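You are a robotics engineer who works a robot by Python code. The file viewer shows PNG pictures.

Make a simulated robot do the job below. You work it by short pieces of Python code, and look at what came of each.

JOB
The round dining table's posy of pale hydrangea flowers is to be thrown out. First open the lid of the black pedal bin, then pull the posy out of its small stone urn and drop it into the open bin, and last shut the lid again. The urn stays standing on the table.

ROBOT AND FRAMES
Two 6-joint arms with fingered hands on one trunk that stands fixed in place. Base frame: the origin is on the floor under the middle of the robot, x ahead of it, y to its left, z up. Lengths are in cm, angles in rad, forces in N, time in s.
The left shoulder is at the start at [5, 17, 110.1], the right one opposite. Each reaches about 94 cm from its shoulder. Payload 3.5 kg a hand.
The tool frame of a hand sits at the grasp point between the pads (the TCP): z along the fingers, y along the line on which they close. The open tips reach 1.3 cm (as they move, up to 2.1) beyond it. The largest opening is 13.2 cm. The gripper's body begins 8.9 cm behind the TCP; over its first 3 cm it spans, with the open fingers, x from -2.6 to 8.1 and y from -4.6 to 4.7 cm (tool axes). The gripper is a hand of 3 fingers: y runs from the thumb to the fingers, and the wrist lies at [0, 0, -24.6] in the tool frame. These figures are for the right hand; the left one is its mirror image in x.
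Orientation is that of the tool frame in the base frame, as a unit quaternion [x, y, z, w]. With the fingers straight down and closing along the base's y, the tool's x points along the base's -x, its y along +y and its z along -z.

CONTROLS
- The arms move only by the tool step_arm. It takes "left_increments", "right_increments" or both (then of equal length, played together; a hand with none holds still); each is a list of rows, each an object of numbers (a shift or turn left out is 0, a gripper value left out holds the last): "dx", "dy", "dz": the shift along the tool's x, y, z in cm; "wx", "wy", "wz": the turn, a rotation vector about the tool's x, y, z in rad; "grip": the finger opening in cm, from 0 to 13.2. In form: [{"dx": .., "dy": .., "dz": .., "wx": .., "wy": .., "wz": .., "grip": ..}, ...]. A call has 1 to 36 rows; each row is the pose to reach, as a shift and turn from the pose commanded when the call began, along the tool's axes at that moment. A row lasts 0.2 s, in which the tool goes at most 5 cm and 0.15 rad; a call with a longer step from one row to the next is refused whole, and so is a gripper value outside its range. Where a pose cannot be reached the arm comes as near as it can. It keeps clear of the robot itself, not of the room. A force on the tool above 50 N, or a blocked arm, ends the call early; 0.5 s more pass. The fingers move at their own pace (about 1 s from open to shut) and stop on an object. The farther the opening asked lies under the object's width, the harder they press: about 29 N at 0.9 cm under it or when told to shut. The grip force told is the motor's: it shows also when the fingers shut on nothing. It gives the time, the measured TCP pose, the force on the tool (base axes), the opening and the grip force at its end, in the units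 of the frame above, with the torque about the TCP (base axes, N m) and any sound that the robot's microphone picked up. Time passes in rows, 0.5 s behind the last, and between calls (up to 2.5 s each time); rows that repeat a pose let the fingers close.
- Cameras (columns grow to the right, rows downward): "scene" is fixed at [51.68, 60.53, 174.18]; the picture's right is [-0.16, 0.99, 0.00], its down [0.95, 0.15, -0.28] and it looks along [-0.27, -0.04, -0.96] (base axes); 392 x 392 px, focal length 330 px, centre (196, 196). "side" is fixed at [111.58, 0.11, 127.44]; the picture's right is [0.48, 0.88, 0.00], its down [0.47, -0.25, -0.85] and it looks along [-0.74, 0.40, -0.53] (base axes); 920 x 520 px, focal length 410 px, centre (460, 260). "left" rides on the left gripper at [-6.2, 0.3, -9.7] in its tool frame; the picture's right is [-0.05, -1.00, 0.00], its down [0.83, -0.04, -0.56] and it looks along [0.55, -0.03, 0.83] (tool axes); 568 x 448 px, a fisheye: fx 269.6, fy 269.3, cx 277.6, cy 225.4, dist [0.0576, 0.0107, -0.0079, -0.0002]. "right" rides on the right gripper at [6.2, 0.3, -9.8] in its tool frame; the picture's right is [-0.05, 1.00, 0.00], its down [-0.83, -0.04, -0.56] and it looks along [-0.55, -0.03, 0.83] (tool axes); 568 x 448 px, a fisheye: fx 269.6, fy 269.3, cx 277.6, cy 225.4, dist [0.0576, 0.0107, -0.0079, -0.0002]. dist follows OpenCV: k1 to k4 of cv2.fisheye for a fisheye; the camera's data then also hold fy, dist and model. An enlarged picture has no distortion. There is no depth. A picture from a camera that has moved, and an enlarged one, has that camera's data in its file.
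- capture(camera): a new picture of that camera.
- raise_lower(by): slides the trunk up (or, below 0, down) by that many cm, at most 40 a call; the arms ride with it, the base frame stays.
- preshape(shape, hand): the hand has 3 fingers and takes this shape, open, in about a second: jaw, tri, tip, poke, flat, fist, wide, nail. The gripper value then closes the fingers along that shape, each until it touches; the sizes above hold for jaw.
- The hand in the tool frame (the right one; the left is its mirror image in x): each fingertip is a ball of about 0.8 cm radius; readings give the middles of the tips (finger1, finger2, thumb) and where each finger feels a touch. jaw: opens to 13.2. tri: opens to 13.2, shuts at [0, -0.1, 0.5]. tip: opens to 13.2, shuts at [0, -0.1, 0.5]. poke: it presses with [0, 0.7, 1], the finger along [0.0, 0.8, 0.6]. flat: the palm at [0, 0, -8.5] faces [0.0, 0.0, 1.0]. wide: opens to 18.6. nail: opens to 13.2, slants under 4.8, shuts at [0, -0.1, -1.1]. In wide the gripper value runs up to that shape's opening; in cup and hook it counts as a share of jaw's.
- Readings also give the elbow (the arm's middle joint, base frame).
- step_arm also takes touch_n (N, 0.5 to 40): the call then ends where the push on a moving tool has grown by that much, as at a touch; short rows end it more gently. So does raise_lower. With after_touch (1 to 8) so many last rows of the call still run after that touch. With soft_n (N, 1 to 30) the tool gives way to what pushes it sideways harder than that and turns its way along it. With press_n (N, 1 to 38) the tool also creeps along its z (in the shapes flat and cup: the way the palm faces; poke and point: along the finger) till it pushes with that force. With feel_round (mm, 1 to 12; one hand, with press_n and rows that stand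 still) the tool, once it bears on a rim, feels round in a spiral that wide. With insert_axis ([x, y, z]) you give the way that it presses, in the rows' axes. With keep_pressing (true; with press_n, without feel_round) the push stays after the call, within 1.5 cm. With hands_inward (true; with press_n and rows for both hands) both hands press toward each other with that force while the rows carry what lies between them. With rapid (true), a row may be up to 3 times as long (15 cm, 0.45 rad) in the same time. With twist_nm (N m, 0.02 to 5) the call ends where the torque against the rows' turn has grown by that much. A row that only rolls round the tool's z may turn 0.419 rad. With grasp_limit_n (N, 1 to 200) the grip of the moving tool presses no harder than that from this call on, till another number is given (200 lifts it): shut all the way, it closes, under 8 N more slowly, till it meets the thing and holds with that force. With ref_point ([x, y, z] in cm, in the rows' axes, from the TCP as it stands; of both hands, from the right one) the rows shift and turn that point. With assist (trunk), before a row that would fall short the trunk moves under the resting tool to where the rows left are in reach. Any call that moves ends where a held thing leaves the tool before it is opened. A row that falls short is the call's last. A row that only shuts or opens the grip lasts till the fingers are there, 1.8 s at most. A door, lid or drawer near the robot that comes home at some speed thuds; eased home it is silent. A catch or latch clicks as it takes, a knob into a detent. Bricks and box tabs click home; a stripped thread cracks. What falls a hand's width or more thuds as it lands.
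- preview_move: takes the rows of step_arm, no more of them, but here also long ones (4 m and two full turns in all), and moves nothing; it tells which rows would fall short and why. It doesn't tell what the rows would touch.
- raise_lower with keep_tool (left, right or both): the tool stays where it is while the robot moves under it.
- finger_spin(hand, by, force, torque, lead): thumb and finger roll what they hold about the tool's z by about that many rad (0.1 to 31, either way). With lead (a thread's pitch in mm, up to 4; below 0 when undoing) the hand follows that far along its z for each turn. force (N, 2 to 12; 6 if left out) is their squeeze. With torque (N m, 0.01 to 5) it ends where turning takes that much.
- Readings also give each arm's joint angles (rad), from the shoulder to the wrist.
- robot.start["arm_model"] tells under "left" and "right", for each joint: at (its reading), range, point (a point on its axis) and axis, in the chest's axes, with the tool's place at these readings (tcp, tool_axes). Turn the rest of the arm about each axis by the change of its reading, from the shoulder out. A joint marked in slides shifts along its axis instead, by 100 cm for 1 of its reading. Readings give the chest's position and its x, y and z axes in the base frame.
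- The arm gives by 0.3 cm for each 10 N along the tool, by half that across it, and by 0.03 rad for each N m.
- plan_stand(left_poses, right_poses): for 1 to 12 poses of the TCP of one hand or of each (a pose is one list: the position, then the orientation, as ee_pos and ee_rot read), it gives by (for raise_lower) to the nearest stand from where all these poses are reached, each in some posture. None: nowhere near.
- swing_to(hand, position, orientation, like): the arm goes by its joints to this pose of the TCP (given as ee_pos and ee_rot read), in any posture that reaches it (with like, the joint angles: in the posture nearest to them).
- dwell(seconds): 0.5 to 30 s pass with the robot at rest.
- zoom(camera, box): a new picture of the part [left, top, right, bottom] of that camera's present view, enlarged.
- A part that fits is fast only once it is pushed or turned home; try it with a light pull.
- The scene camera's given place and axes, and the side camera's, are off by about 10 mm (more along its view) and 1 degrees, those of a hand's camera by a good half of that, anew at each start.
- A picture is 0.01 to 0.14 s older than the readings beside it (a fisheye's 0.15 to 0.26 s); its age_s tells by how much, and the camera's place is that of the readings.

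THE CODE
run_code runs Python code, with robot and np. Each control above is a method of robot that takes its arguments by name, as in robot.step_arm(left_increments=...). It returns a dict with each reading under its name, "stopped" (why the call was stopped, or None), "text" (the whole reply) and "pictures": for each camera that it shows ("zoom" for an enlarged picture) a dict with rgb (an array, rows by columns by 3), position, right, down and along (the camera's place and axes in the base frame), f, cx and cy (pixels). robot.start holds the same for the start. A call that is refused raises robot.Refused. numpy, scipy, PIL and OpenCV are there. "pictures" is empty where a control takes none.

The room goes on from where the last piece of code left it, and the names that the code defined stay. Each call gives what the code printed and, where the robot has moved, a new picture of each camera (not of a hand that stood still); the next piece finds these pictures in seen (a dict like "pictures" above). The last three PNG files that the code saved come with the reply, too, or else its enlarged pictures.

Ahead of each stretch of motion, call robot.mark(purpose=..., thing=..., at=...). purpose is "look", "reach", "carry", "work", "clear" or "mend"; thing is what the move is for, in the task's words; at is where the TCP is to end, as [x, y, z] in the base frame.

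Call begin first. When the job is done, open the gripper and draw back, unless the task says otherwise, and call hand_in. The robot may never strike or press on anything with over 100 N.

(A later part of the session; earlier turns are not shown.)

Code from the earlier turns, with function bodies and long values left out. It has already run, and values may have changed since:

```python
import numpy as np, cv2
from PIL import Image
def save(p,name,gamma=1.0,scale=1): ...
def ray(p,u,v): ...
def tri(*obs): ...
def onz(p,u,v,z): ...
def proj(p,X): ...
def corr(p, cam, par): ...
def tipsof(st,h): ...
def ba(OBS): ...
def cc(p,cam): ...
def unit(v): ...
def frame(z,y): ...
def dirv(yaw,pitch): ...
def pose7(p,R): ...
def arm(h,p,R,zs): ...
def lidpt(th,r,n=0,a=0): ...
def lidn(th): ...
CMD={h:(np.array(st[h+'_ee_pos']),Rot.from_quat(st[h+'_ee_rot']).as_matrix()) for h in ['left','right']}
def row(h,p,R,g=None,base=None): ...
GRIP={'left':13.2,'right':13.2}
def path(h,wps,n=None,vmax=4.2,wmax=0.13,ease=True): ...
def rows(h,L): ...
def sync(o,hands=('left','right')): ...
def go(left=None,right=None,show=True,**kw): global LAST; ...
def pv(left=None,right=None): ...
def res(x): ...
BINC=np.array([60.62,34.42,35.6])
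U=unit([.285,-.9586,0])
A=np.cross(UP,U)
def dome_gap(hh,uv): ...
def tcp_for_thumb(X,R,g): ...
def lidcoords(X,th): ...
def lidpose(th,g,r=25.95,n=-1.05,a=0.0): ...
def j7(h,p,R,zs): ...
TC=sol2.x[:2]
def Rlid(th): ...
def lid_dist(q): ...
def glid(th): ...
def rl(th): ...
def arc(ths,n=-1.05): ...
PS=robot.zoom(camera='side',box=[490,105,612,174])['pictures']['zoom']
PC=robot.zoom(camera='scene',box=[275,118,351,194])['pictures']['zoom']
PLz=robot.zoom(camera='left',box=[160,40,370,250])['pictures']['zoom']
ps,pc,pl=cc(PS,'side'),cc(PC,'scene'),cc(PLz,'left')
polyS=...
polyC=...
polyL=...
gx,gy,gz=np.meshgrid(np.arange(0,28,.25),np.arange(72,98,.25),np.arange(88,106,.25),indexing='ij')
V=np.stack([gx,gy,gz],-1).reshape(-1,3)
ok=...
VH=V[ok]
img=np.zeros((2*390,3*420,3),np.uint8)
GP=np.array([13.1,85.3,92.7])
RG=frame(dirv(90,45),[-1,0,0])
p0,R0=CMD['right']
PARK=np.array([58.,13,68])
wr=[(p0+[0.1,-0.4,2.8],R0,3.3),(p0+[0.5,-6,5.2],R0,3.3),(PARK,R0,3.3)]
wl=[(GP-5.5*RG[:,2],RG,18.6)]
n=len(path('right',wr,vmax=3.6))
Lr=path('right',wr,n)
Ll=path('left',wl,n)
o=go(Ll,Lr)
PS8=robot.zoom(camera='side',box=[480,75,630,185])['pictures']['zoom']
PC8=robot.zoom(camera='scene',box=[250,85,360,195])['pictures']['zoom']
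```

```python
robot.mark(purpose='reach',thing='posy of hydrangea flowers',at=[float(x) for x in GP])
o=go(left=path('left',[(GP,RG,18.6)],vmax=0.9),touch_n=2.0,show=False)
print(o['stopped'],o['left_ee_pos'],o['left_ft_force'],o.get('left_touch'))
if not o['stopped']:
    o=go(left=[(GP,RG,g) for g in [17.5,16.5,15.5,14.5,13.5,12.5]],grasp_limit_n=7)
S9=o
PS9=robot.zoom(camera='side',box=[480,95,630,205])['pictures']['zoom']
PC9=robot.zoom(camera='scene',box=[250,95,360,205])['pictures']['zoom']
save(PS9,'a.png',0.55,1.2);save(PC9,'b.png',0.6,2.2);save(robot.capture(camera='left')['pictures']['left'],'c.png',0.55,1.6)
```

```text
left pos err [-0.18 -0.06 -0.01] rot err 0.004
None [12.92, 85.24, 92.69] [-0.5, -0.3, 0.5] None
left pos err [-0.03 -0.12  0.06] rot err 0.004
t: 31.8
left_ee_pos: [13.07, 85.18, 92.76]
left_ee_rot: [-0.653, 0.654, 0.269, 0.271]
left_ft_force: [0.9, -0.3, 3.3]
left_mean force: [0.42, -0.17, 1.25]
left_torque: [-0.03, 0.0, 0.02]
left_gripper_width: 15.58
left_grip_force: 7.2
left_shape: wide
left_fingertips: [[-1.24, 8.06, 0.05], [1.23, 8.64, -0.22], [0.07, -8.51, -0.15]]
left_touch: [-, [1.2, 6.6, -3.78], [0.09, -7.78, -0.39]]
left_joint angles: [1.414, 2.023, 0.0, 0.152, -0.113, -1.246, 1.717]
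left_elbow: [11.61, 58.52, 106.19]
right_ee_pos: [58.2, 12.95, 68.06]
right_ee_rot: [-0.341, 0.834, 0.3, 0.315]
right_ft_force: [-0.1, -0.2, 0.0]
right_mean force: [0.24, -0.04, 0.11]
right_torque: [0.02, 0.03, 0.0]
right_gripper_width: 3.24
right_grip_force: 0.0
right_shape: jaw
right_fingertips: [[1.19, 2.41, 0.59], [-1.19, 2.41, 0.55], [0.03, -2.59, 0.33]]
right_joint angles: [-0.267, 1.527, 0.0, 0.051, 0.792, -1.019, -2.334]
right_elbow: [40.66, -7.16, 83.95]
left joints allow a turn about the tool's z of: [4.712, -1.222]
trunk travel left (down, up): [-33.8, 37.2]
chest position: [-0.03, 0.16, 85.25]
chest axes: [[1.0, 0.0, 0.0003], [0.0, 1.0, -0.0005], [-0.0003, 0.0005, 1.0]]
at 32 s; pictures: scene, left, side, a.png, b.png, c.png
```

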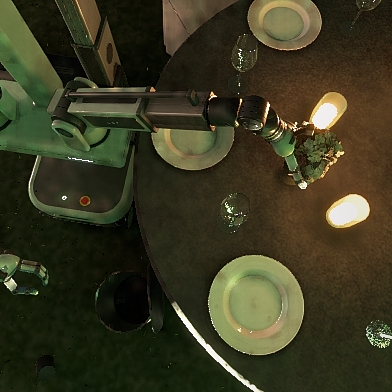

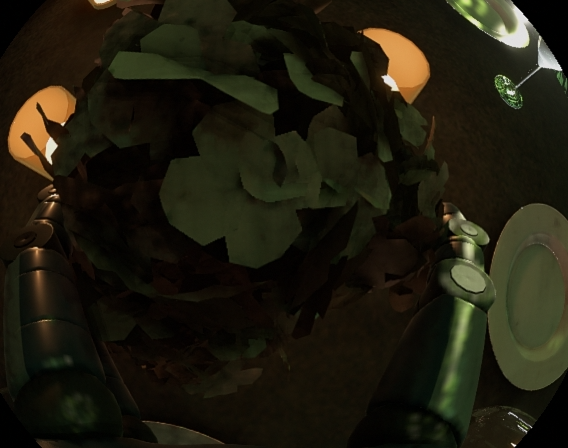

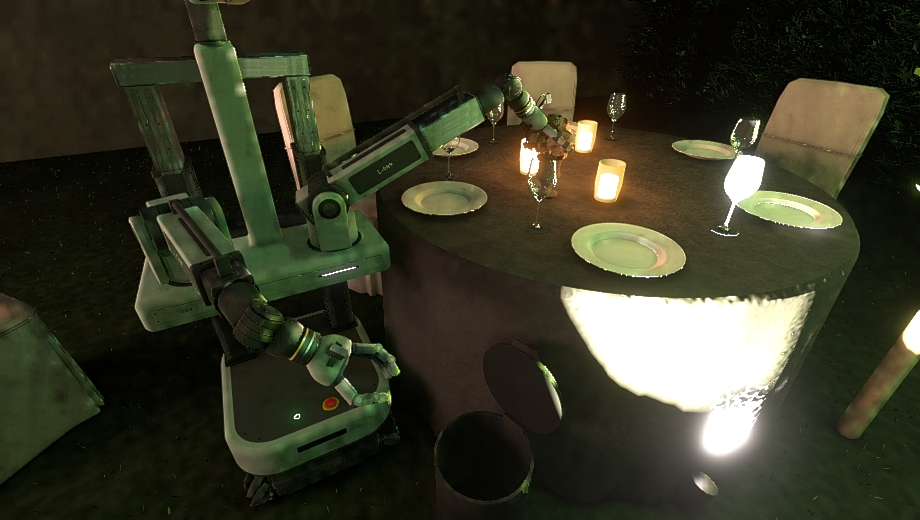

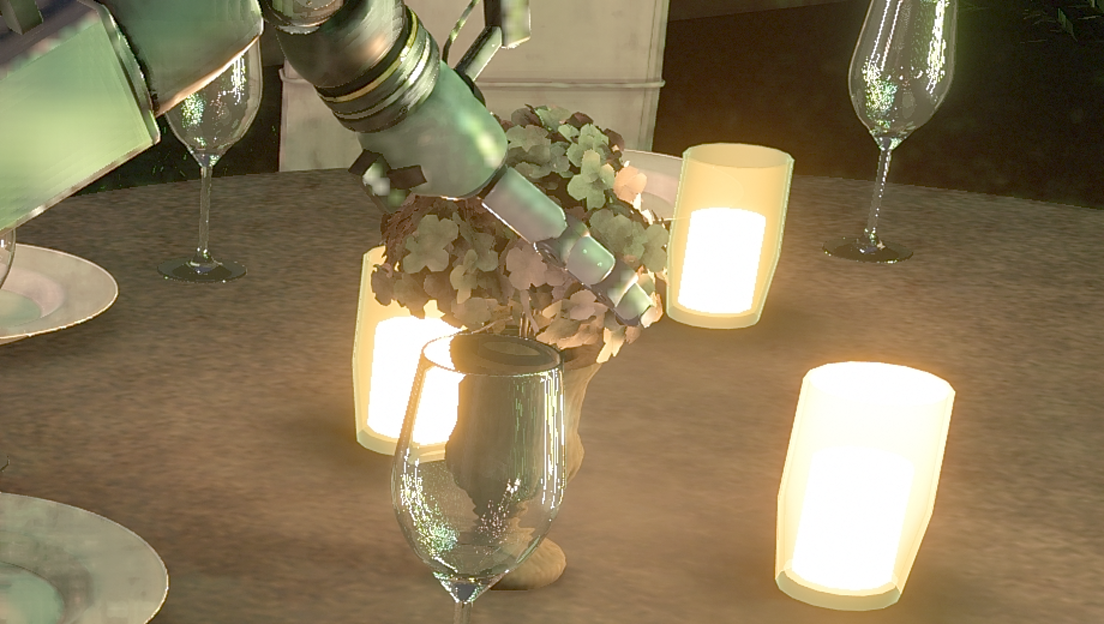

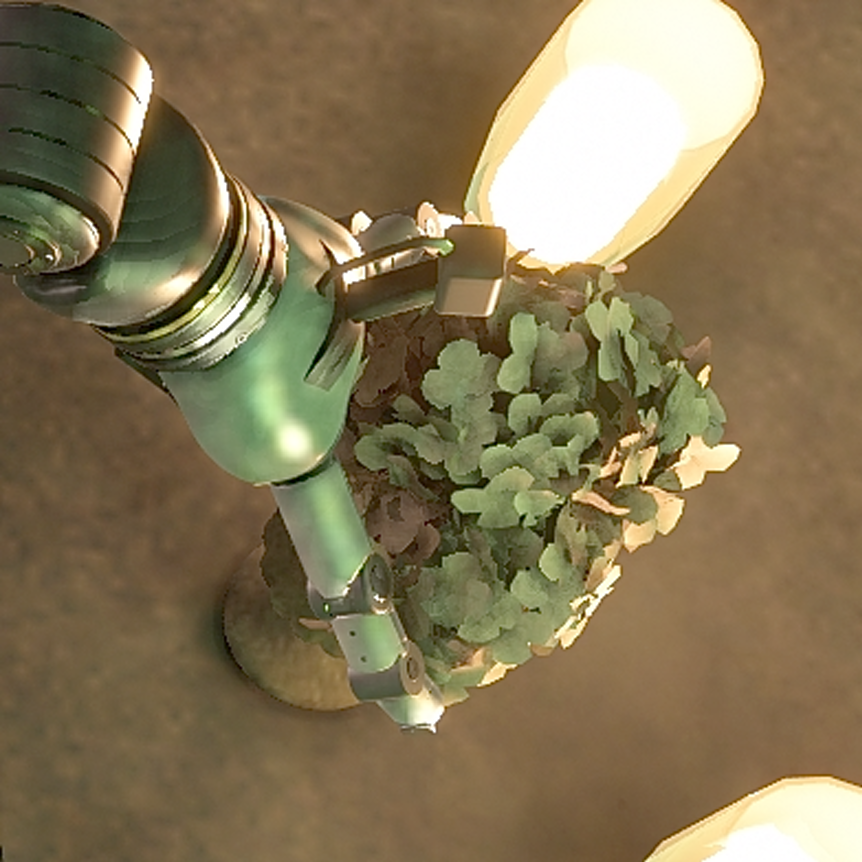

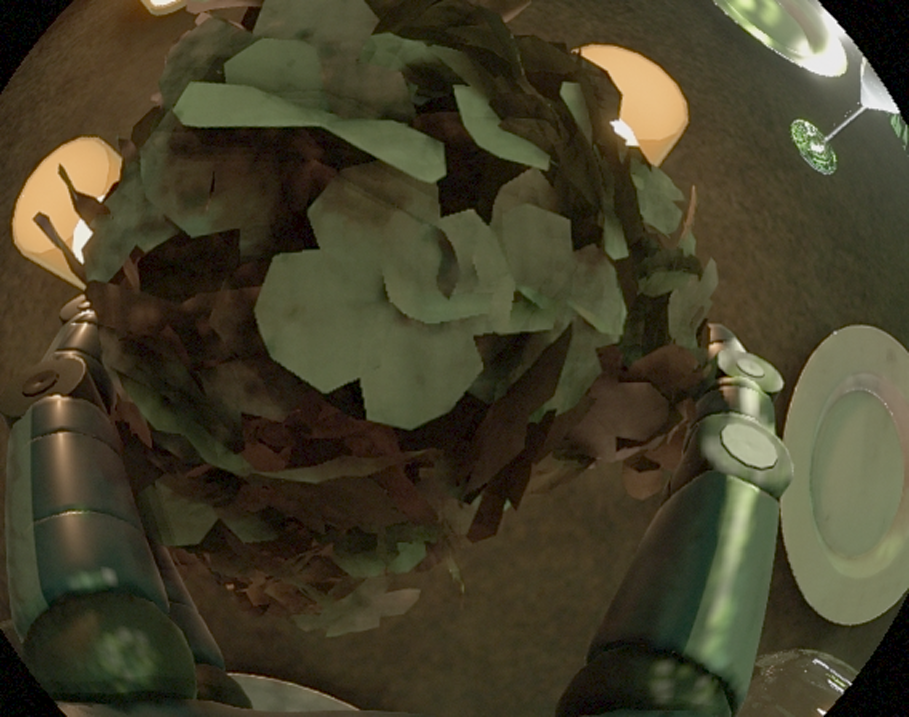

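```python
robot.mark(purpose='work',thing='posy of hydrangea flowers',at=[float(x) for x in GP+[0,0,3]])
L=[(GP+[0,0,dz],RG,11.0) for dz in [0,0.05,0.2,0.5,1.0,1.6,2.2,2.7,3.0]]
o=go(left=L,grasp_limit_n=12);S10=o
PS10=robot.zoom(camera='side',box=[480,95,630,205])['pictures']['zoom']
PC10=robot.zoom(camera='scene',box=[250,95,360,205])['pictures']['zoom']
save(PS10,'a.png',0.55,1.2);save(PC10,'b.png',0.6,2.2)
```

```text
left pos err [-0.06 -0.05  0.06] rot err 0.004
t: 34.8
left_ee_pos: [13.04, 85.25, 95.76]
left_ee_rot: [0.655, -0.652, -0.271, -0.27]
left_ft_force: [0.5, 0.3, -2.6]
left_torque: [0.01, -0.2, 0.01]
left_gripper_width: 14.32
left_grip_force: 11.9
left_shape: wide
left_fingertips: [[-1.15, 7.31, 0.4], [1.17, 8.31, -0.03], [-0.01, -8.34, -0.1]]
left_touch: [[-0.71, 6.15, -2.9], [1.2, 6.68, -3.6], [0.03, -7.64, -0.33]]
left_joint angles: [1.414, 2.068, 0.0, 0.166, -0.117, -1.293, 1.717]
left_elbow: [11.63, 59.17, 108.53]
right_ee_pos: [58.2, 12.93, 68.09]
right_ee_rot: [-0.341, 0.834, 0.299, 0.315]
right_ft_force: [0.3, -0.3, -0.3]
right_torque: [-0.01, -0.03, 0.0]
right_gripper_width: 3.24
right_grip_force: 0.0
right_shape: jaw
right_fingertips: [[1.19, 2.41, 0.59], [-1.19, 2.41, 0.55], [0.03, -2.59, 0.33]]
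right_joint angles: [-0.265, 1.529, 0.0, 0.051, 0.792, -1.021, -2.334]
right_elbow: [40.66, -7.16, 83.95]
left joints allow a turn about the tool's z of: [4.712, -1.222]
trunk travel left (down, up): [-33.8, 37.2]
chest position: [-0.03, 0.2, 85.25]
chest axes: [[1.0, 0.0, 0.0002], [0.0, 1.0, -0.001], [-0.0002, 0.001, 1.0]]
at 35 s; pictures: scene, left, side, a.png, b.png
```

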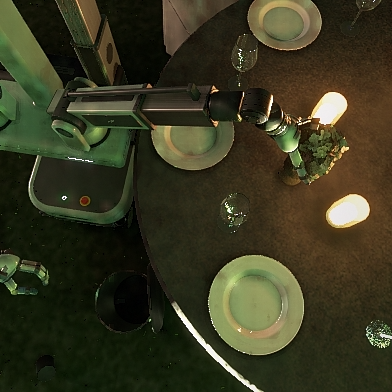

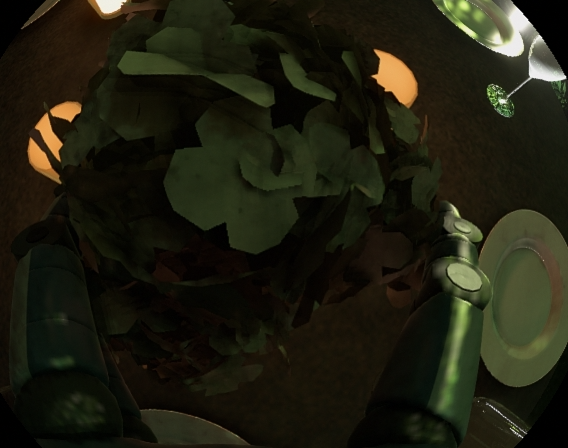

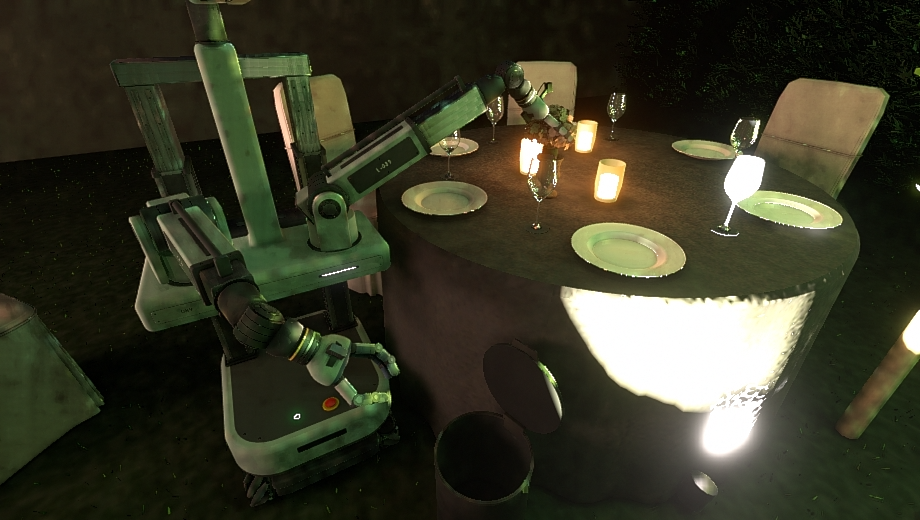

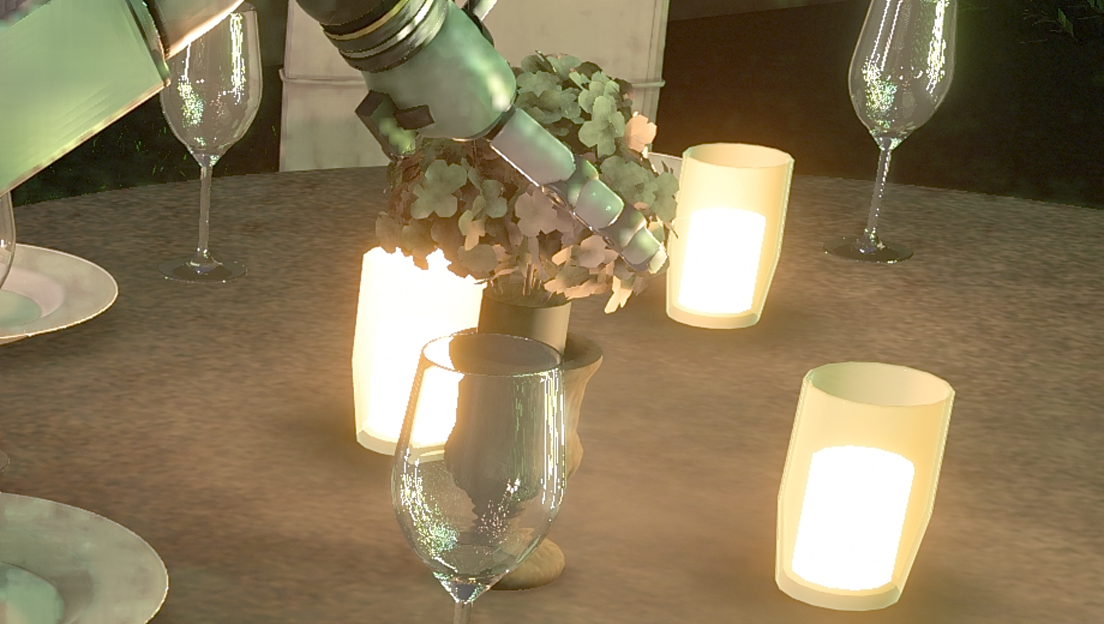

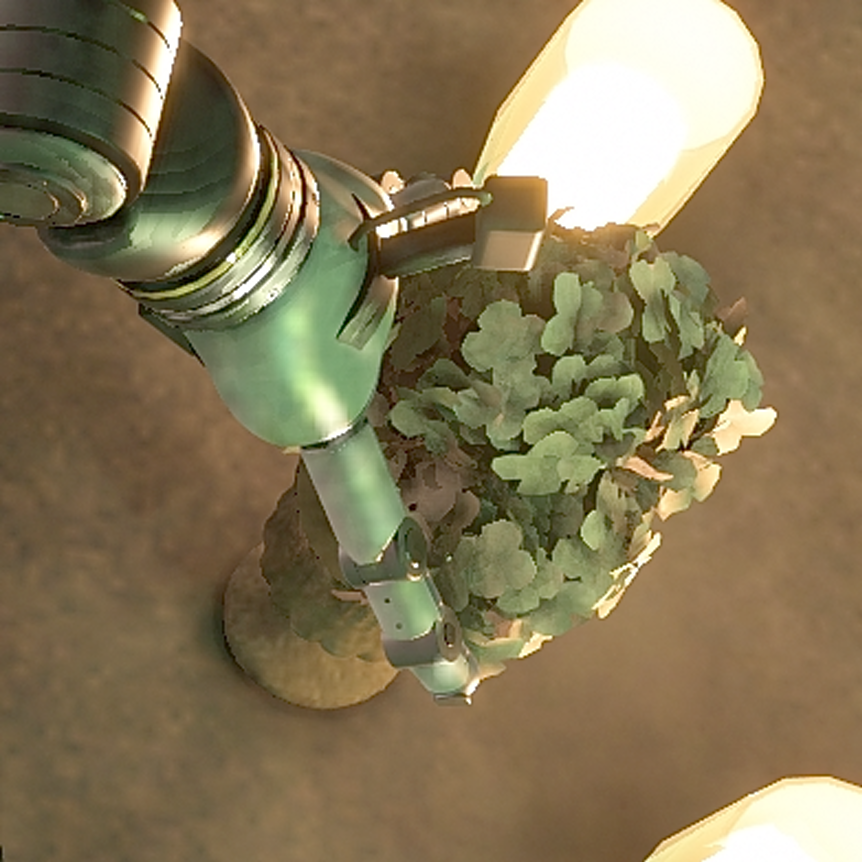

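```python
robot.mark(purpose='work',thing='posy of hydrangea flowers',at=[float(x) for x in GP+[0,0,13]])
L=[(GP+[0,0,dz],RG,11.0) for dz in [3.4,4.1,5,6,7.1,8.3,9.6,11,12.2,13]]
o=go(left=L);S11=o
PS11=robot.zoom(camera='side',box=[470,65,640,205])['pictures']['zoom']
save(PS11,'a.png',0.55,1.3);save(robot.capture(camera='left')['pictures']['left'],'c.png',0.55,1.6)
```

```text
left pos err [-0.16  0.07 -0.01] rot err 0.006
t: 37.2
left_ee_pos: [12.94, 85.37, 105.69]
left_ee_rot: [-0.654, 0.654, 0.271, 0.268]
left_ft_force: [-0.9, 0.2, -1.1]
left_torque: [0.0, 0.0, 0.01]
left_gripper_width: 14.26
left_grip_force: 11.3
left_shape: wide
left_fingertips: [[-1.24, 7.16, 0.54], [1.19, 8.45, -0.09], [-0.01, -8.34, -0.1]]
left_touch: [[-0.72, 6.12, -2.87], [1.12, 6.59, -3.61], [0.13, -7.6, -0.37]]
left_joint angles: [1.414, 2.206, 0.0, 0.22, -0.119, -1.431, 1.698]
left_elbow: [11.75, 59.97, 117.59]
right_ee_pos: [58.2, 12.93, 68.09]
right_ee_rot: [-0.341, 0.834, 0.299, 0.315]
right_ft_force: [1.1, -0.2, -1.1]
right_torque: [0.02, 0.0, 0.03]
right_gripper_width: 3.24
right_grip_force: 0.1
right_shape: jaw
right_fingertips: [[1.19, 2.41, 0.59], [-1.19, 2.41, 0.55], [0.03, -2.59, 0.33]]
right_joint angles: [-0.265, 1.529, 0.0, 0.051, 0.792, -1.021, -2.334]
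right_elbow: [40.66, -7.16, 83.95]
left joints allow a turn about the tool's z of: [4.712, -1.222]
trunk travel left (down, up): [-33.8, 37.2]
chest position: [-0.04, 0.2, 85.25]
chest axes: [[1.0, 0.0, 0.0003], [0.0, 1.0, -0.0009], [-0.0003, 0.0009, 1.0]]
at 37 s; pictures: scene, left, side, a.png, c.png
```

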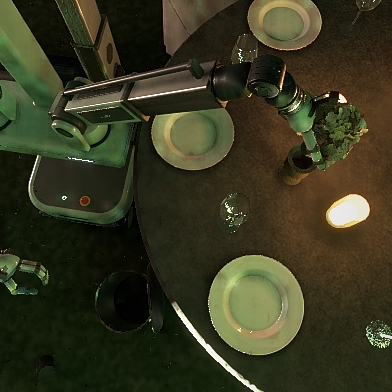

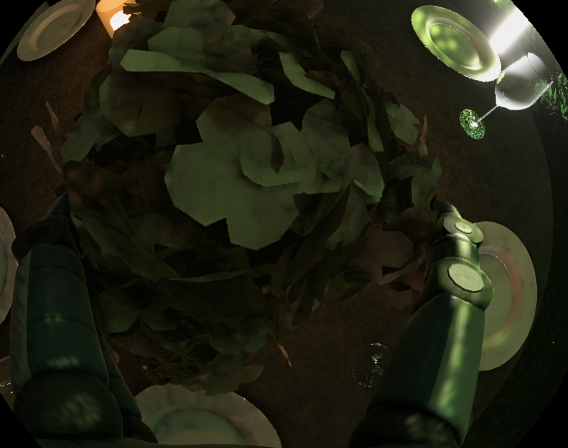

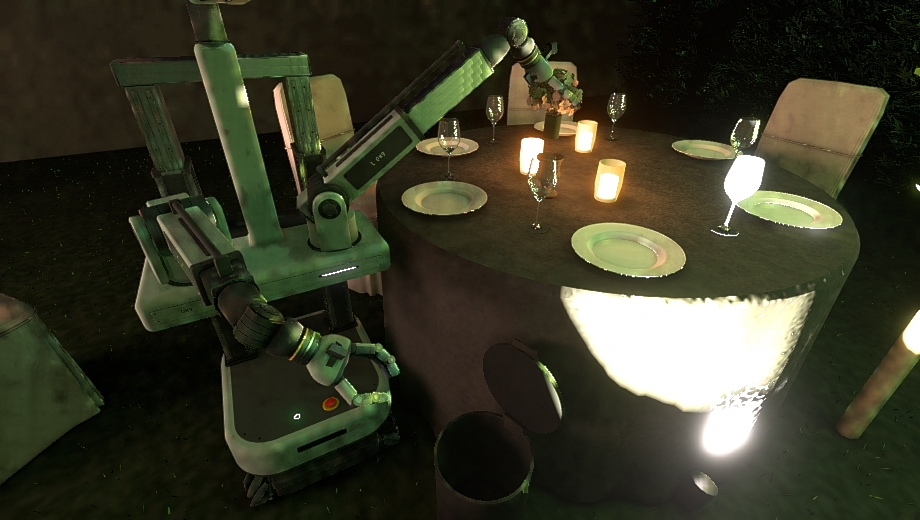

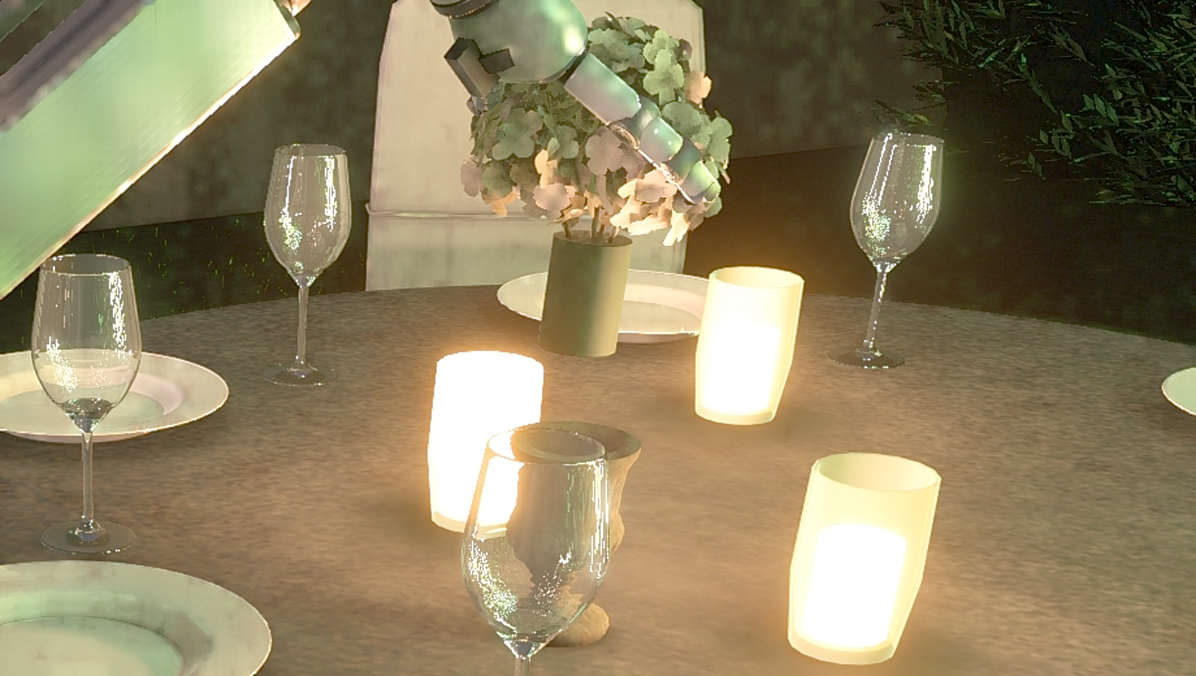

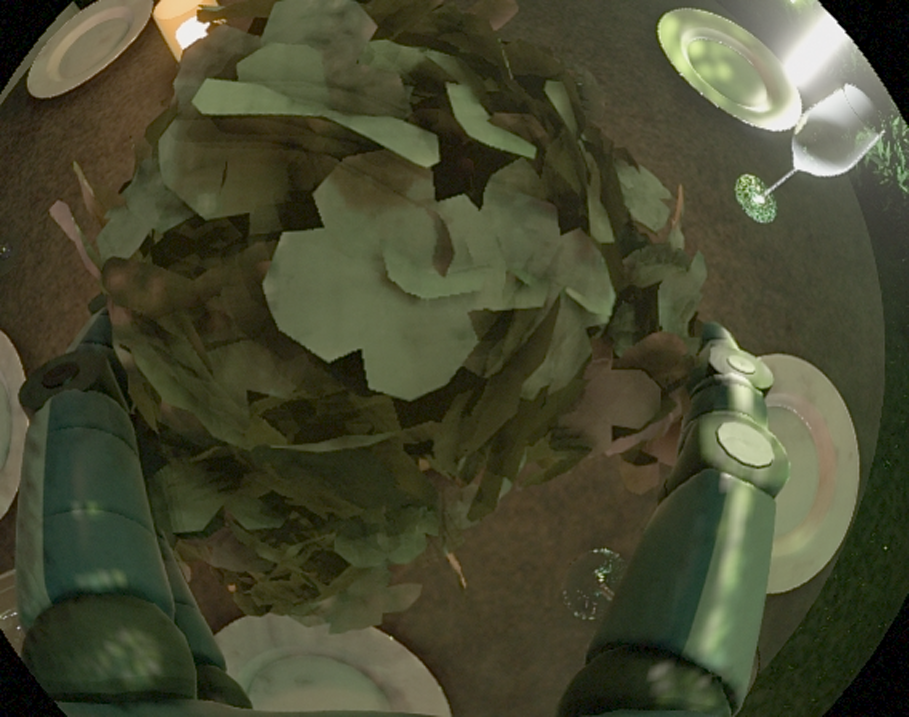

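```python
def RLf(yaw,pitch): return frame(dirv(yaw,pitch),dirv(yaw+90,0))
DROP=BINC+1.2*U+0.3*A;DROP[2]=44;RD=RLf(16.5,50)
wl=[([15.5,83,110.3],RLf(87,45),11),([30.3,73.7,112.2],RLf(71,45),11),([44.9,61.3,109.5],RLf(51,45),11),([56.5,44.5,94],RLf(30,48),11),([61,34.2,77],RLf(18,50),11),([DROP[0],DROP[1],66],RD,11)]
L=path('left',wl,vmax=3.4);print(len(L))
for p,R,g in L:
    pb=p+R@(RG.T@np.array([-0.4,0,-11.6]))
    print(p.round(1),arm('left',p,R,85.25),'plug',pb.round(1),'glass d',round(np.hypot(pb[0]-30.7,pb[1]-68),1),'table',round(np.hypot(*(pb[:2]-TC))-80,1))
pv(left=L)
pv(left=[L[-1],(DROP,RD,11)])
```

```text
32
[ 13.5  84.9 106.7] {'w': array([ 13.3,  67.5, 124.1]), 'L': np.float64(64.2), 'yaw': 81, 'el': 37, 'wp': 83} plug [13.1 84.9 95.1] glass d 24.4 table -50.1
[ 14.4  84.  108.6] {'w': array([ 13.9,  66.6, 126. ]), 'L': np.float64(64.7), 'yaw': 80, 'el': 39, 'wp': 84} plug [14. 84. 97.] glass d 23.1 table -49.0
[ 16.   82.6 110.9] {'w': array([ 15. ,  65.2, 128.3]), 'L': np.float64(65.3), 'yaw': 78, 'el': 41, 'wp': 86} plug [15.6 82.6 99.3] glass d 21.0 table -47.2
[ 18.3  81.  112.2] {'w': array([ 16.5,  63.7, 129.6]), 'L': np.float64(65.4), 'yaw': 76, 'el': 43, 'wp': 88} plug [ 17.9  81.1 100.6] glass d 18.3 table -44.9
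[ 21.   79.4 112.8] {'w': array([ 18.3,  62.2, 130.2]), 'L': np.float64(65.1), 'yaw': 74, 'el': 44, 'wp': 89} plug [ 20.6  79.4 101.2] glass d 15.2 table -42.3
[ 24.   77.6 112.8] {'w': array([ 20.4,  60.6, 130.3]), 'L': np.float64(64.4), 'yaw': 71, 'el': 44, 'wp': 90} plug [ 23.6  77.6 101.2] glass d 11.9 table -39.3
[ 27.2  75.7 112.6] {'w': array([ 22.5,  58.9, 130. ]), 'L': np.float64(63.7), 'yaw': 67, 'el': 45, 'wp': 90} plug [ 26.8  75.8 101. ] glass d 8.7 table -36.1
[ 30.3  73.7 112.2] {'w': array([ 24.6,  57.3, 129.6]), 'L': np.float64(63.0), 'yaw': 64, 'el': 45, 'wp': 90} plug [ 29.9  73.8 100.6] glass d 5.9 table -32.8
[ 33.2  71.7 111.9] {'w': array([ 26.6,  55.6, 129.3]), 'L': np.float64(62.3), 'yaw': 61, 'el': 45, 'wp': 90} plug [ 32.9  71.8 100.3] glass d 4.4 table -29.5
[ 36.   69.6 111.6] {'w': array([ 28.3,  53.9, 129. ]), 'L': np.float64(61.8), 'yaw': 58, 'el': 45, 'wp': 90} plug [ 35.6  69.8 100. ] glass d 5.3 table -26.2
[ 38.6  67.4 111.3] {'w': array([ 29.9,  52.3, 128.7]), 'L': np.float64(61.2), 'yaw': 55, 'el': 45, 'wp': 90} plug [38.2 67.7 99.7] glass d 7.5 table -23.0
[ 41.   65.3 110.9] {'w': array([ 31.4,  50.7, 128.2]), 'L': np.float64(60.6), 'yaw': 52, 'el': 45, 'wp': 90} plug [40.6 65.5 99.3] glass d 10.2 table -19.8
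[ 43.2  63.1 110.2] {'w': array([ 32.9,  49.1, 127.6]), 'L': np.float64(59.9), 'yaw': 49, 'el': 45, 'wp': 90} plug [42.9 63.4 98.6] glass d 13.0 table -16.8
[ 45.2  60.9 109.3] {'w': array([ 34.2,  47.5, 126.7]), 'L': np.float64(59.1), 'yaw': 46, 'el': 45, 'wp': 90} plug [44.9 61.2 97.7] glass d 15.8 table -13.8
[ 47.2  58.7 108. ] {'w': array([ 35.4,  46. , 125.5]), 'L': np.float64(58.1), 'yaw': 44, 'el': 44, 'wp': 89} plug [46.8 59.  96.4] glass d 18.5 table -10.9
[ 48.9  56.5 106.4] {'w': array([ 36.6,  44.5, 124. ]), 'L': np.float64(57.0), 'yaw': 41, 'el': 43, 'wp': 88} plug [48.6 56.8 94.9] glass d 21.1 table -8.0
[ 50.6  54.4 104.6] {'w': array([ 37.8,  43. , 122.3]), 'L': np.float64(55.8), 'yaw': 38, 'el': 42, 'wp': 88} plug [50.1 54.5 93. ] glass d 23.6 table -5.3
[ 52.1  52.2 102.5] {'w': array([ 38.9,  41.5, 120.3]), 'L': np.float64(54.5), 'yaw': 36, 'el': 40, 'wp': 86} plug [51.6 52.3 90.9] glass d 26.1 table -2.7
[ 53.4  50.  100.3] {'w': array([ 39.9,  40. , 118.2]), 'L': np.float64(53.1), 'yaw': 33, 'el': 38, 'wp': 85} plug [52.9 50.1 88.7] glass d 28.5 table -0.1
[54.7 47.8 97.9] {'w': array([ 40.9,  38.5, 115.9]), 'L': np.float64(51.8), 'yaw': 31, 'el': 36, 'wp': 84} plug [54.1 47.9 86.3] glass d 30.8 table 2.3
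[55.9 45.7 95.4] {'w': array([ 41.8,  37.1, 113.6]), 'L': np.float64(50.5), 'yaw': 29, 'el': 34, 'wp': 82} plug [55.2 45.7 83.8] glass d 33.1 table 4.8
[57.  43.5 92.8] {'w': array([ 42.6,  35.6, 111.2]), 'L': np.float64(49.3), 'yaw': 26, 'el': 32, 'wp': 80} plug [56.2 43.6 81.2] glass d 35.3 table 7.1
[58.  41.4 90.2] {'w': array([ 43.4,  34.2, 108.7]), 'L': np.float64(48.1), 'yaw': 24, 'el': 29, 'wp': 78} plug [57.2 41.4 78.7] glass d 37.5 table 9.3
[58.9 39.4 87.6] {'w': array([ 44.2,  32.8, 106.2]), 'L': np.float64(47.1), 'yaw': 22, 'el': 26, 'wp': 75} plug [58.  39.4 76. ] glass d 39.5 table 11.4
[59.7 37.6 84.9] {'w': array([ 44.8,  31.6, 103.6]), 'L': np.float64(46.1), 'yaw': 20, 'el': 23, 'wp': 73} plug [58.7 37.6 73.3] glass d 41.3 table 13.3
[60.3 36.  82. ] {'w': array([ 45.4,  30.6, 100.8]), 'L': np.float64(45.3), 'yaw': 18, 'el': 20, 'wp': 70} plug [59.3 36.1 70.5] glass d 42.8 table 14.9
[60.8 34.8 79.1] {'w': array([45.8, 29.7, 97.9]), 'L': np.float64(44.5), 'yaw': 17, 'el': 17, 'wp': 66} plug [59.7 34.9 67.5] glass d 44.0 table 16.2
[61.1 34.  76. ] {'w': array([46. , 29.2, 94.8]), 'L': np.float64(43.8), 'yaw': 16, 'el': 13, 'wp': 63} plug [60.  34.1 64.4] glass d 44.8 table 17.0
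[61.2 33.5 72.7] {'w': array([46.1, 28.9, 91.6]), 'L': np.float64(43.2), 'yaw': 16, 'el': 8, 'wp': 58} plug [60.1 33.6 61.2] glass d 45.3 table 17.4
[61.3 33.4 69.4] {'w': array([46.1, 28.8, 88.2]), 'L': np.float64(42.8), 'yaw': 16, 'el': 4, 'wp': 54} plug [60.2 33.5 57.8] glass d 45.4 table 17.6
[61.3 33.4 67.1] {'w': array([46.1, 28.8, 86. ]), 'L': np.float64(42.7), 'yaw': 16, 'el': 1, 'wp': 51} plug [60.2 33.5 55.6] glass d 45.4 table 17.6
[61.2 33.4 66. ] {'w': array([46.1, 28.9, 84.8]), 'L': np.float64(42.7), 'yaw': 16, 'el': -1, 'wp': 49} plug [60.2 33.5 54.4] glass d 45.4 table 17.6
every row is in reach
left fingertips at the last pose, as now bent (base frame): [[60.3, 40.6, 66.3], [57.8, 41.2, 65.3], [63.5, 25.4, 66.0]]
left hand would fall short: row 1, 2 (row 1: joint 3 at its end (1 is at the shoulder); short by 44.1 cm and 0.698 rad; another posture of the arm reaches the last pose; with assist the robot looks for a place from which the rows are in reach)
left fingertips at the last pose, as now bent (base frame): [[60.2, 40.6, 44.3], [57.8, 41.1, 43.3], [63.4, 25.4, 44.0]]
at 37 s; pictures: scene, side
```

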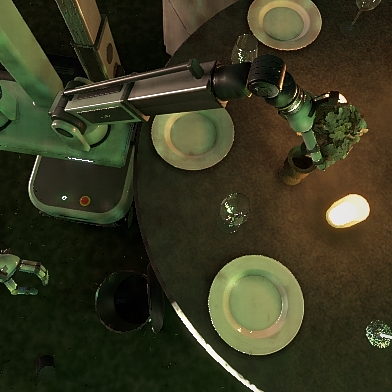

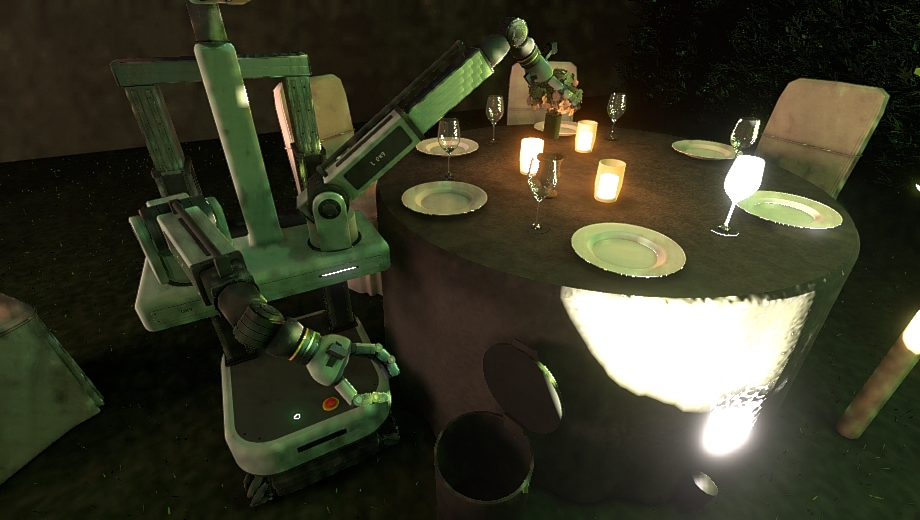

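```python
robot.mark(purpose='carry',thing='posy of hydrangea flowers',at=[float(x) for x in DROP])
o=go(left=L);S12=o
PS12=robot.zoom(camera='side',box=[370,290,660,520])['pictures']['zoom']
PC12=robot.zoom(camera='scene',box=[60,230,190,360])['pictures']['zoom']
save(PS12,'a.png',0.55,1.3);save(PC12,'b.png',0.55,2.2)
if not o['stopped']:
    L2=path('left',[(DROP,RD,11)],vmax=3.0);pv(left=L2)
```

```text
left pos err [-0.03  0.01  0.09] rot err 0.005
t: 44.6
left_ee_pos: [61.22, 33.37, 66.09]
left_ee_rot: [-0.137, 0.93, 0.049, 0.337]
left_ft_force: [0.1, -0.9, -1.6]
left_torque: [-0.03, 0.04, 0.02]
left_gripper_width: 14.07
left_grip_force: 12.1
left_shape: wide
left_fingertips: [[-1.21, 6.96, 0.52], [1.13, 8.33, -0.12], [0.02, -8.31, -0.01]]
left_touch: [[-0.59, 6.03, -2.64], [1.28, 6.62, -3.51], [0.16, -7.57, -0.17]]
left_joint angles: [0.278, 1.564, 0.0, 0.007, -0.014, -0.869, 1.592]
left_elbow: [36.66, 26.07, 85.18]
right_ee_pos: [58.14, 13.0, 68.13]
right_ee_rot: [-0.341, 0.834, 0.3, 0.315]
right_ft_force: [-0.5, 1.1, -1.1]
right_torque: [0.0, -0.03, 0.0]
right_gripper_width: 3.24
right_grip_force: 0.0
right_shape: jaw
right_fingertips: [[1.19, 2.41, 0.59], [-1.19, 2.41, 0.55], [0.03, -2.59, 0.33]]
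right_joint angles: [-0.265, 1.529, 0.0, 0.051, 0.792, -1.021, -2.334]
right_elbow: [40.66, -7.16, 83.95]
left joints allow a turn about the tool's z of: [4.538, -1.396]
trunk travel left (down, up): [-33.8, 37.2]
chest position: [-0.0, 0.15, 85.25]
chest axes: [[1.0, 0.0, -0.0001], [0.0, 1.0, -0.0004], [0.0001, 0.0004, 1.0]]
every row is in reach
left fingertips at the last pose, as now bent (base frame): [[60.3, 40.4, 44.3], [57.8, 41.0, 43.3], [63.5, 25.4, 44.0]]
at 45 s; pictures: scene, left, side, a.png, b.png
```

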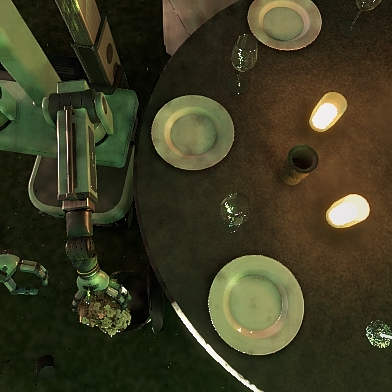

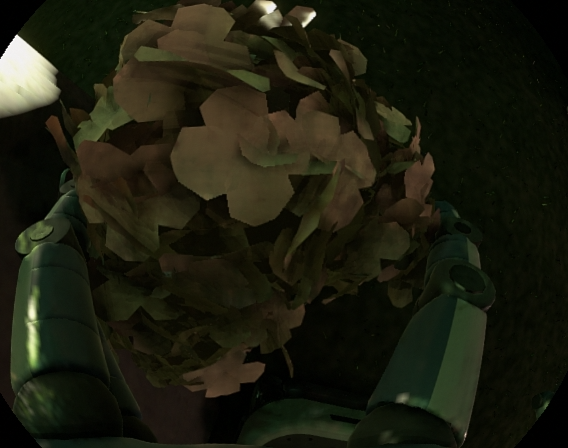

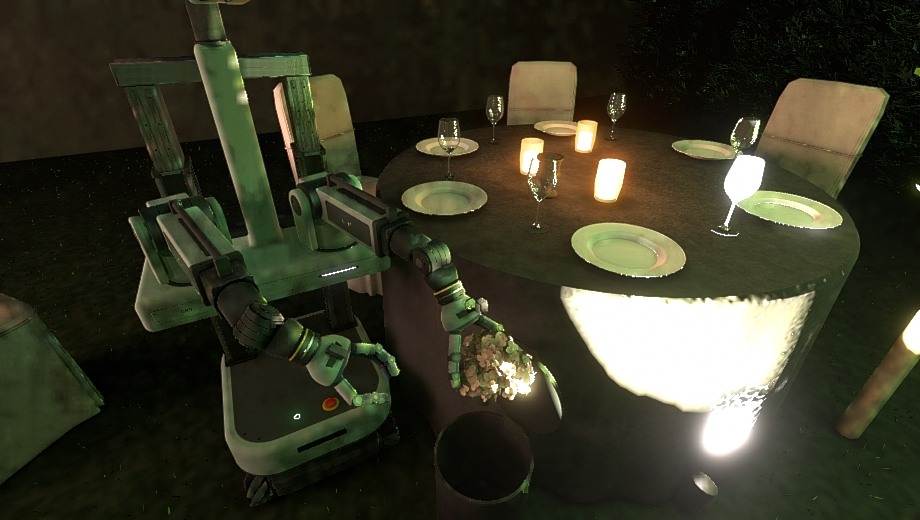

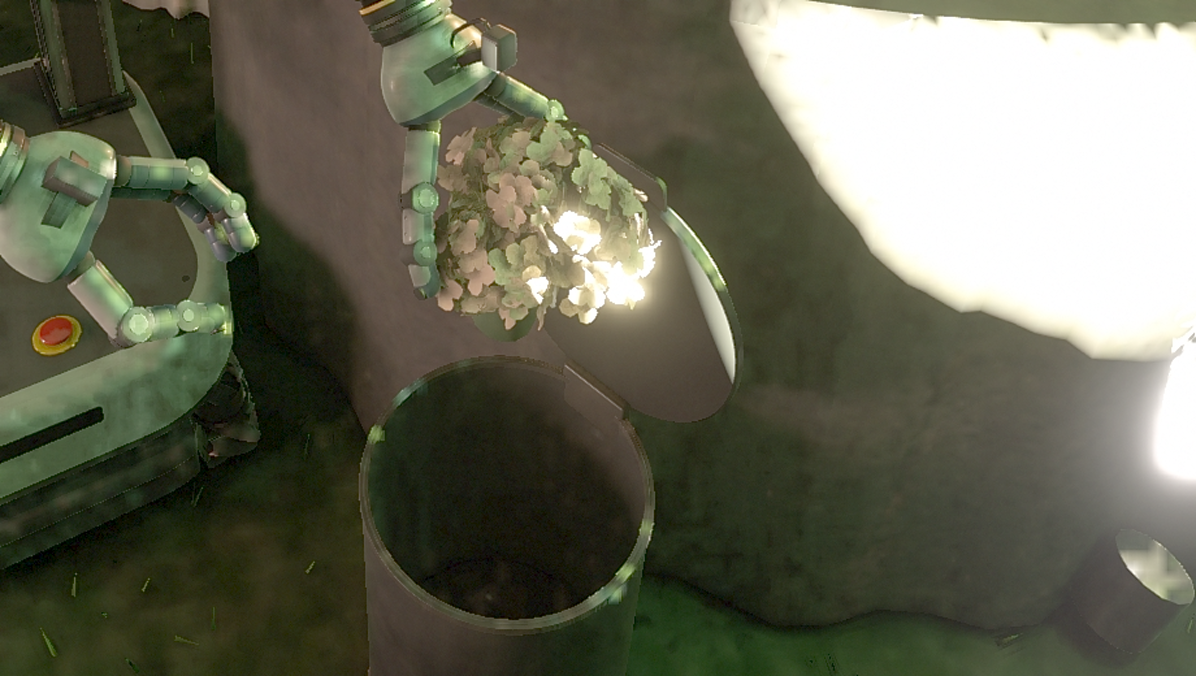

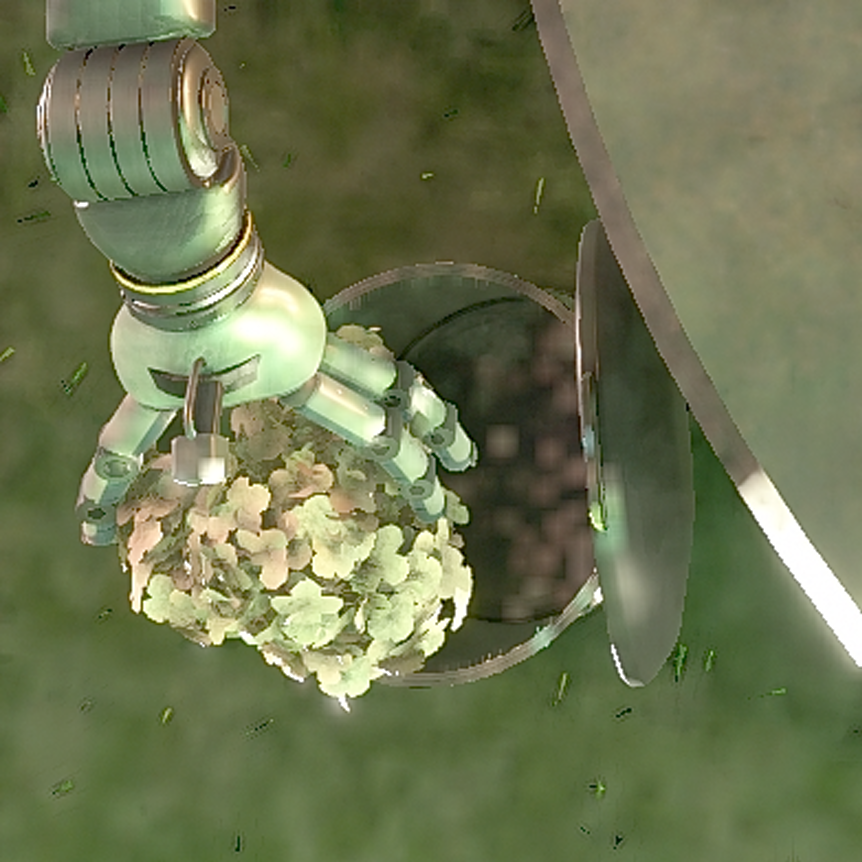

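```python
p12=cc(PC12,'scene')
E=np.array([onz(p12,u/2.2,v/2.2,66) for u,v in [(345,705),(400,678),(460,625),(470,590),(465,510),(385,340),(350,328),(117,510),(135,608),(210,645),(300,680)]])
for e in E: v=e-BINC;print(e,round(v@A,1),round(v@U,1),round(np.hypot(v[0],v[1]),1))
print('rim inner',[np.hypot(*(onz(p12,u/2.2,v/2.2,35)-BINC)[:2]).round(1) for u,v in [(440,277),(430,672),(540,630),(340,312)]])
```

```text
[69.36 38.4  66.  ] 9.5 -1.3 9.6
[67.85 40.62 66.  ] 8.7 -3.9 9.5
[65.19 42.86 66.  ] 6.8 -6.8 9.6
[63.63 42.99 66.  ] 5.3 -7.4 9.1
[60.22 42.02 66.  ] 1.8 -7.4 7.6
[53.27 36.64 66.  ] -6.4 -4.2 7.7
[52.99 34.87 66.  ] -7.2 -2.6 7.6
[62.75 26.   66.  ] -0.4 8.7 8.7
[66.8 27.9 66. ] 4.1 8.0 9.0
[67.82 31.7  66.  ] 6.1 4.7 7.7
[68.64 36.12 66.  ] 8.2 0.7 8.2
rim inner [np.float64(11.4), np.float64(11.4), np.float64(11.4), np.float64(11.2)]
at 45 s; pictures: none, as the robot has not moved
```

```python
DROP=BINC+1.1*U-0.5*A;DROP[2]=43.5
L2=path('left',[(DROP,RD,11)],vmax=3.0)
print([arm('left',p,R,85.25)['L'] for p,R,g in L2])
robot.mark(purpose='carry',thing='posy of hydrangea flowers',at=[float(x) for x in DROP])
o=go(left=L2,show=False);print(o['stopped'],o['left_ee_pos'],o['left_ft_force'],o['left_gripper_width'],o.get('left_touch'))
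PC13=robot.zoom(camera='scene',box=[70,240,180,350])['pictures']['zoom'];save(PC13,'a.png',0.55,2)
if not o['stopped'] and np.linalg.norm(o['left_ft_force'])<4:
    robot.mark(purpose='clear',thing='posy of hydrangea flowers',at=[float(x) for x in DROP])
    o=go(left=[(DROP,RD,17.6)])
S13=o
PS14=robot.zoom(camera='side',box=[370,330,660,520])['pictures']['zoom']
save(PS14,'b.png',0.55,1.2);save(robot.capture(camera='left')['pictures']['left'],'c.png',0.5,1.5)
```

```text
[np.float64(42.7), np.float64(42.7), np.float64(43.0), np.float64(43.5), np.float64(44.3), np.float64(45.2), np.float64(46.4), np.float64(47.3), np.float64(47.8)]
left pos err [-0.2  -0.03  0.14] rot err 0.005
None [60.25, 33.19, 43.64] [-0.7, -0.4, -1.3] 14.07 [[-0.58, 6.07, -2.62], [1.31, 6.64, -3.48], [0.06, -7.64, -0.12]]
left pos err [-0.2  -0.01  0.13] rot err 0.005
t: 48.1
left_ee_pos: [60.25, 33.21, 43.63]
left_ee_rot: [-0.137, 0.93, 0.049, 0.337]
left_ft_force: [-0.9, -0.1, 0.2]
left_mean force: [0.03, 0.18, -0.23]
left_torque: [0.02, -0.01, -0.01]
left_gripper_width: 17.57
left_grip_force: 0.1
left_shape: wide
left_fingertips: [[-1.22, 9.64, -0.87], [1.18, 9.58, -0.86], [-0.02, -9.75, -1.15]]
left_joint angles: [0.281, 1.072, 0.0, 0.056, -0.024, -0.377, 1.604]
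left_elbow: [36.71, 26.26, 67.36]
right_ee_pos: [58.14, 12.99, 68.13]
right_ee_rot: [-0.341, 0.834, 0.3, 0.315]
right_ft_force: [0.5, -0.5, 0.4]
right_mean force: [-0.04, 0.16, 0.12]
right_torque: [0.01, 0.01, 0.0]
right_gripper_width: 3.24
right_grip_force: 0.0
right_shape: jaw
right_fingertips: [[1.19, 2.41, 0.59], [-1.19, 2.41, 0.55], [0.03, -2.59, 0.33]]
right_joint angles: [-0.265, 1.529, 0.0, 0.051, 0.792, -1.021, -2.334]
right_elbow: [40.66, -7.16, 83.95]
left joints allow a turn about the tool's z of: [4.538, -1.396]
trunk travel left (down, up): [-33.8, 37.2]
chest position: [-0.01, 0.15, 85.25]
chest axes: [[1.0, 0.0, 0.0], [0.0, 1.0, -0.0003], [0.0, 0.0003, 1.0]]
heard: thud
at 48 s; pictures: scene, left, side, a.png, b.png, c.png
```

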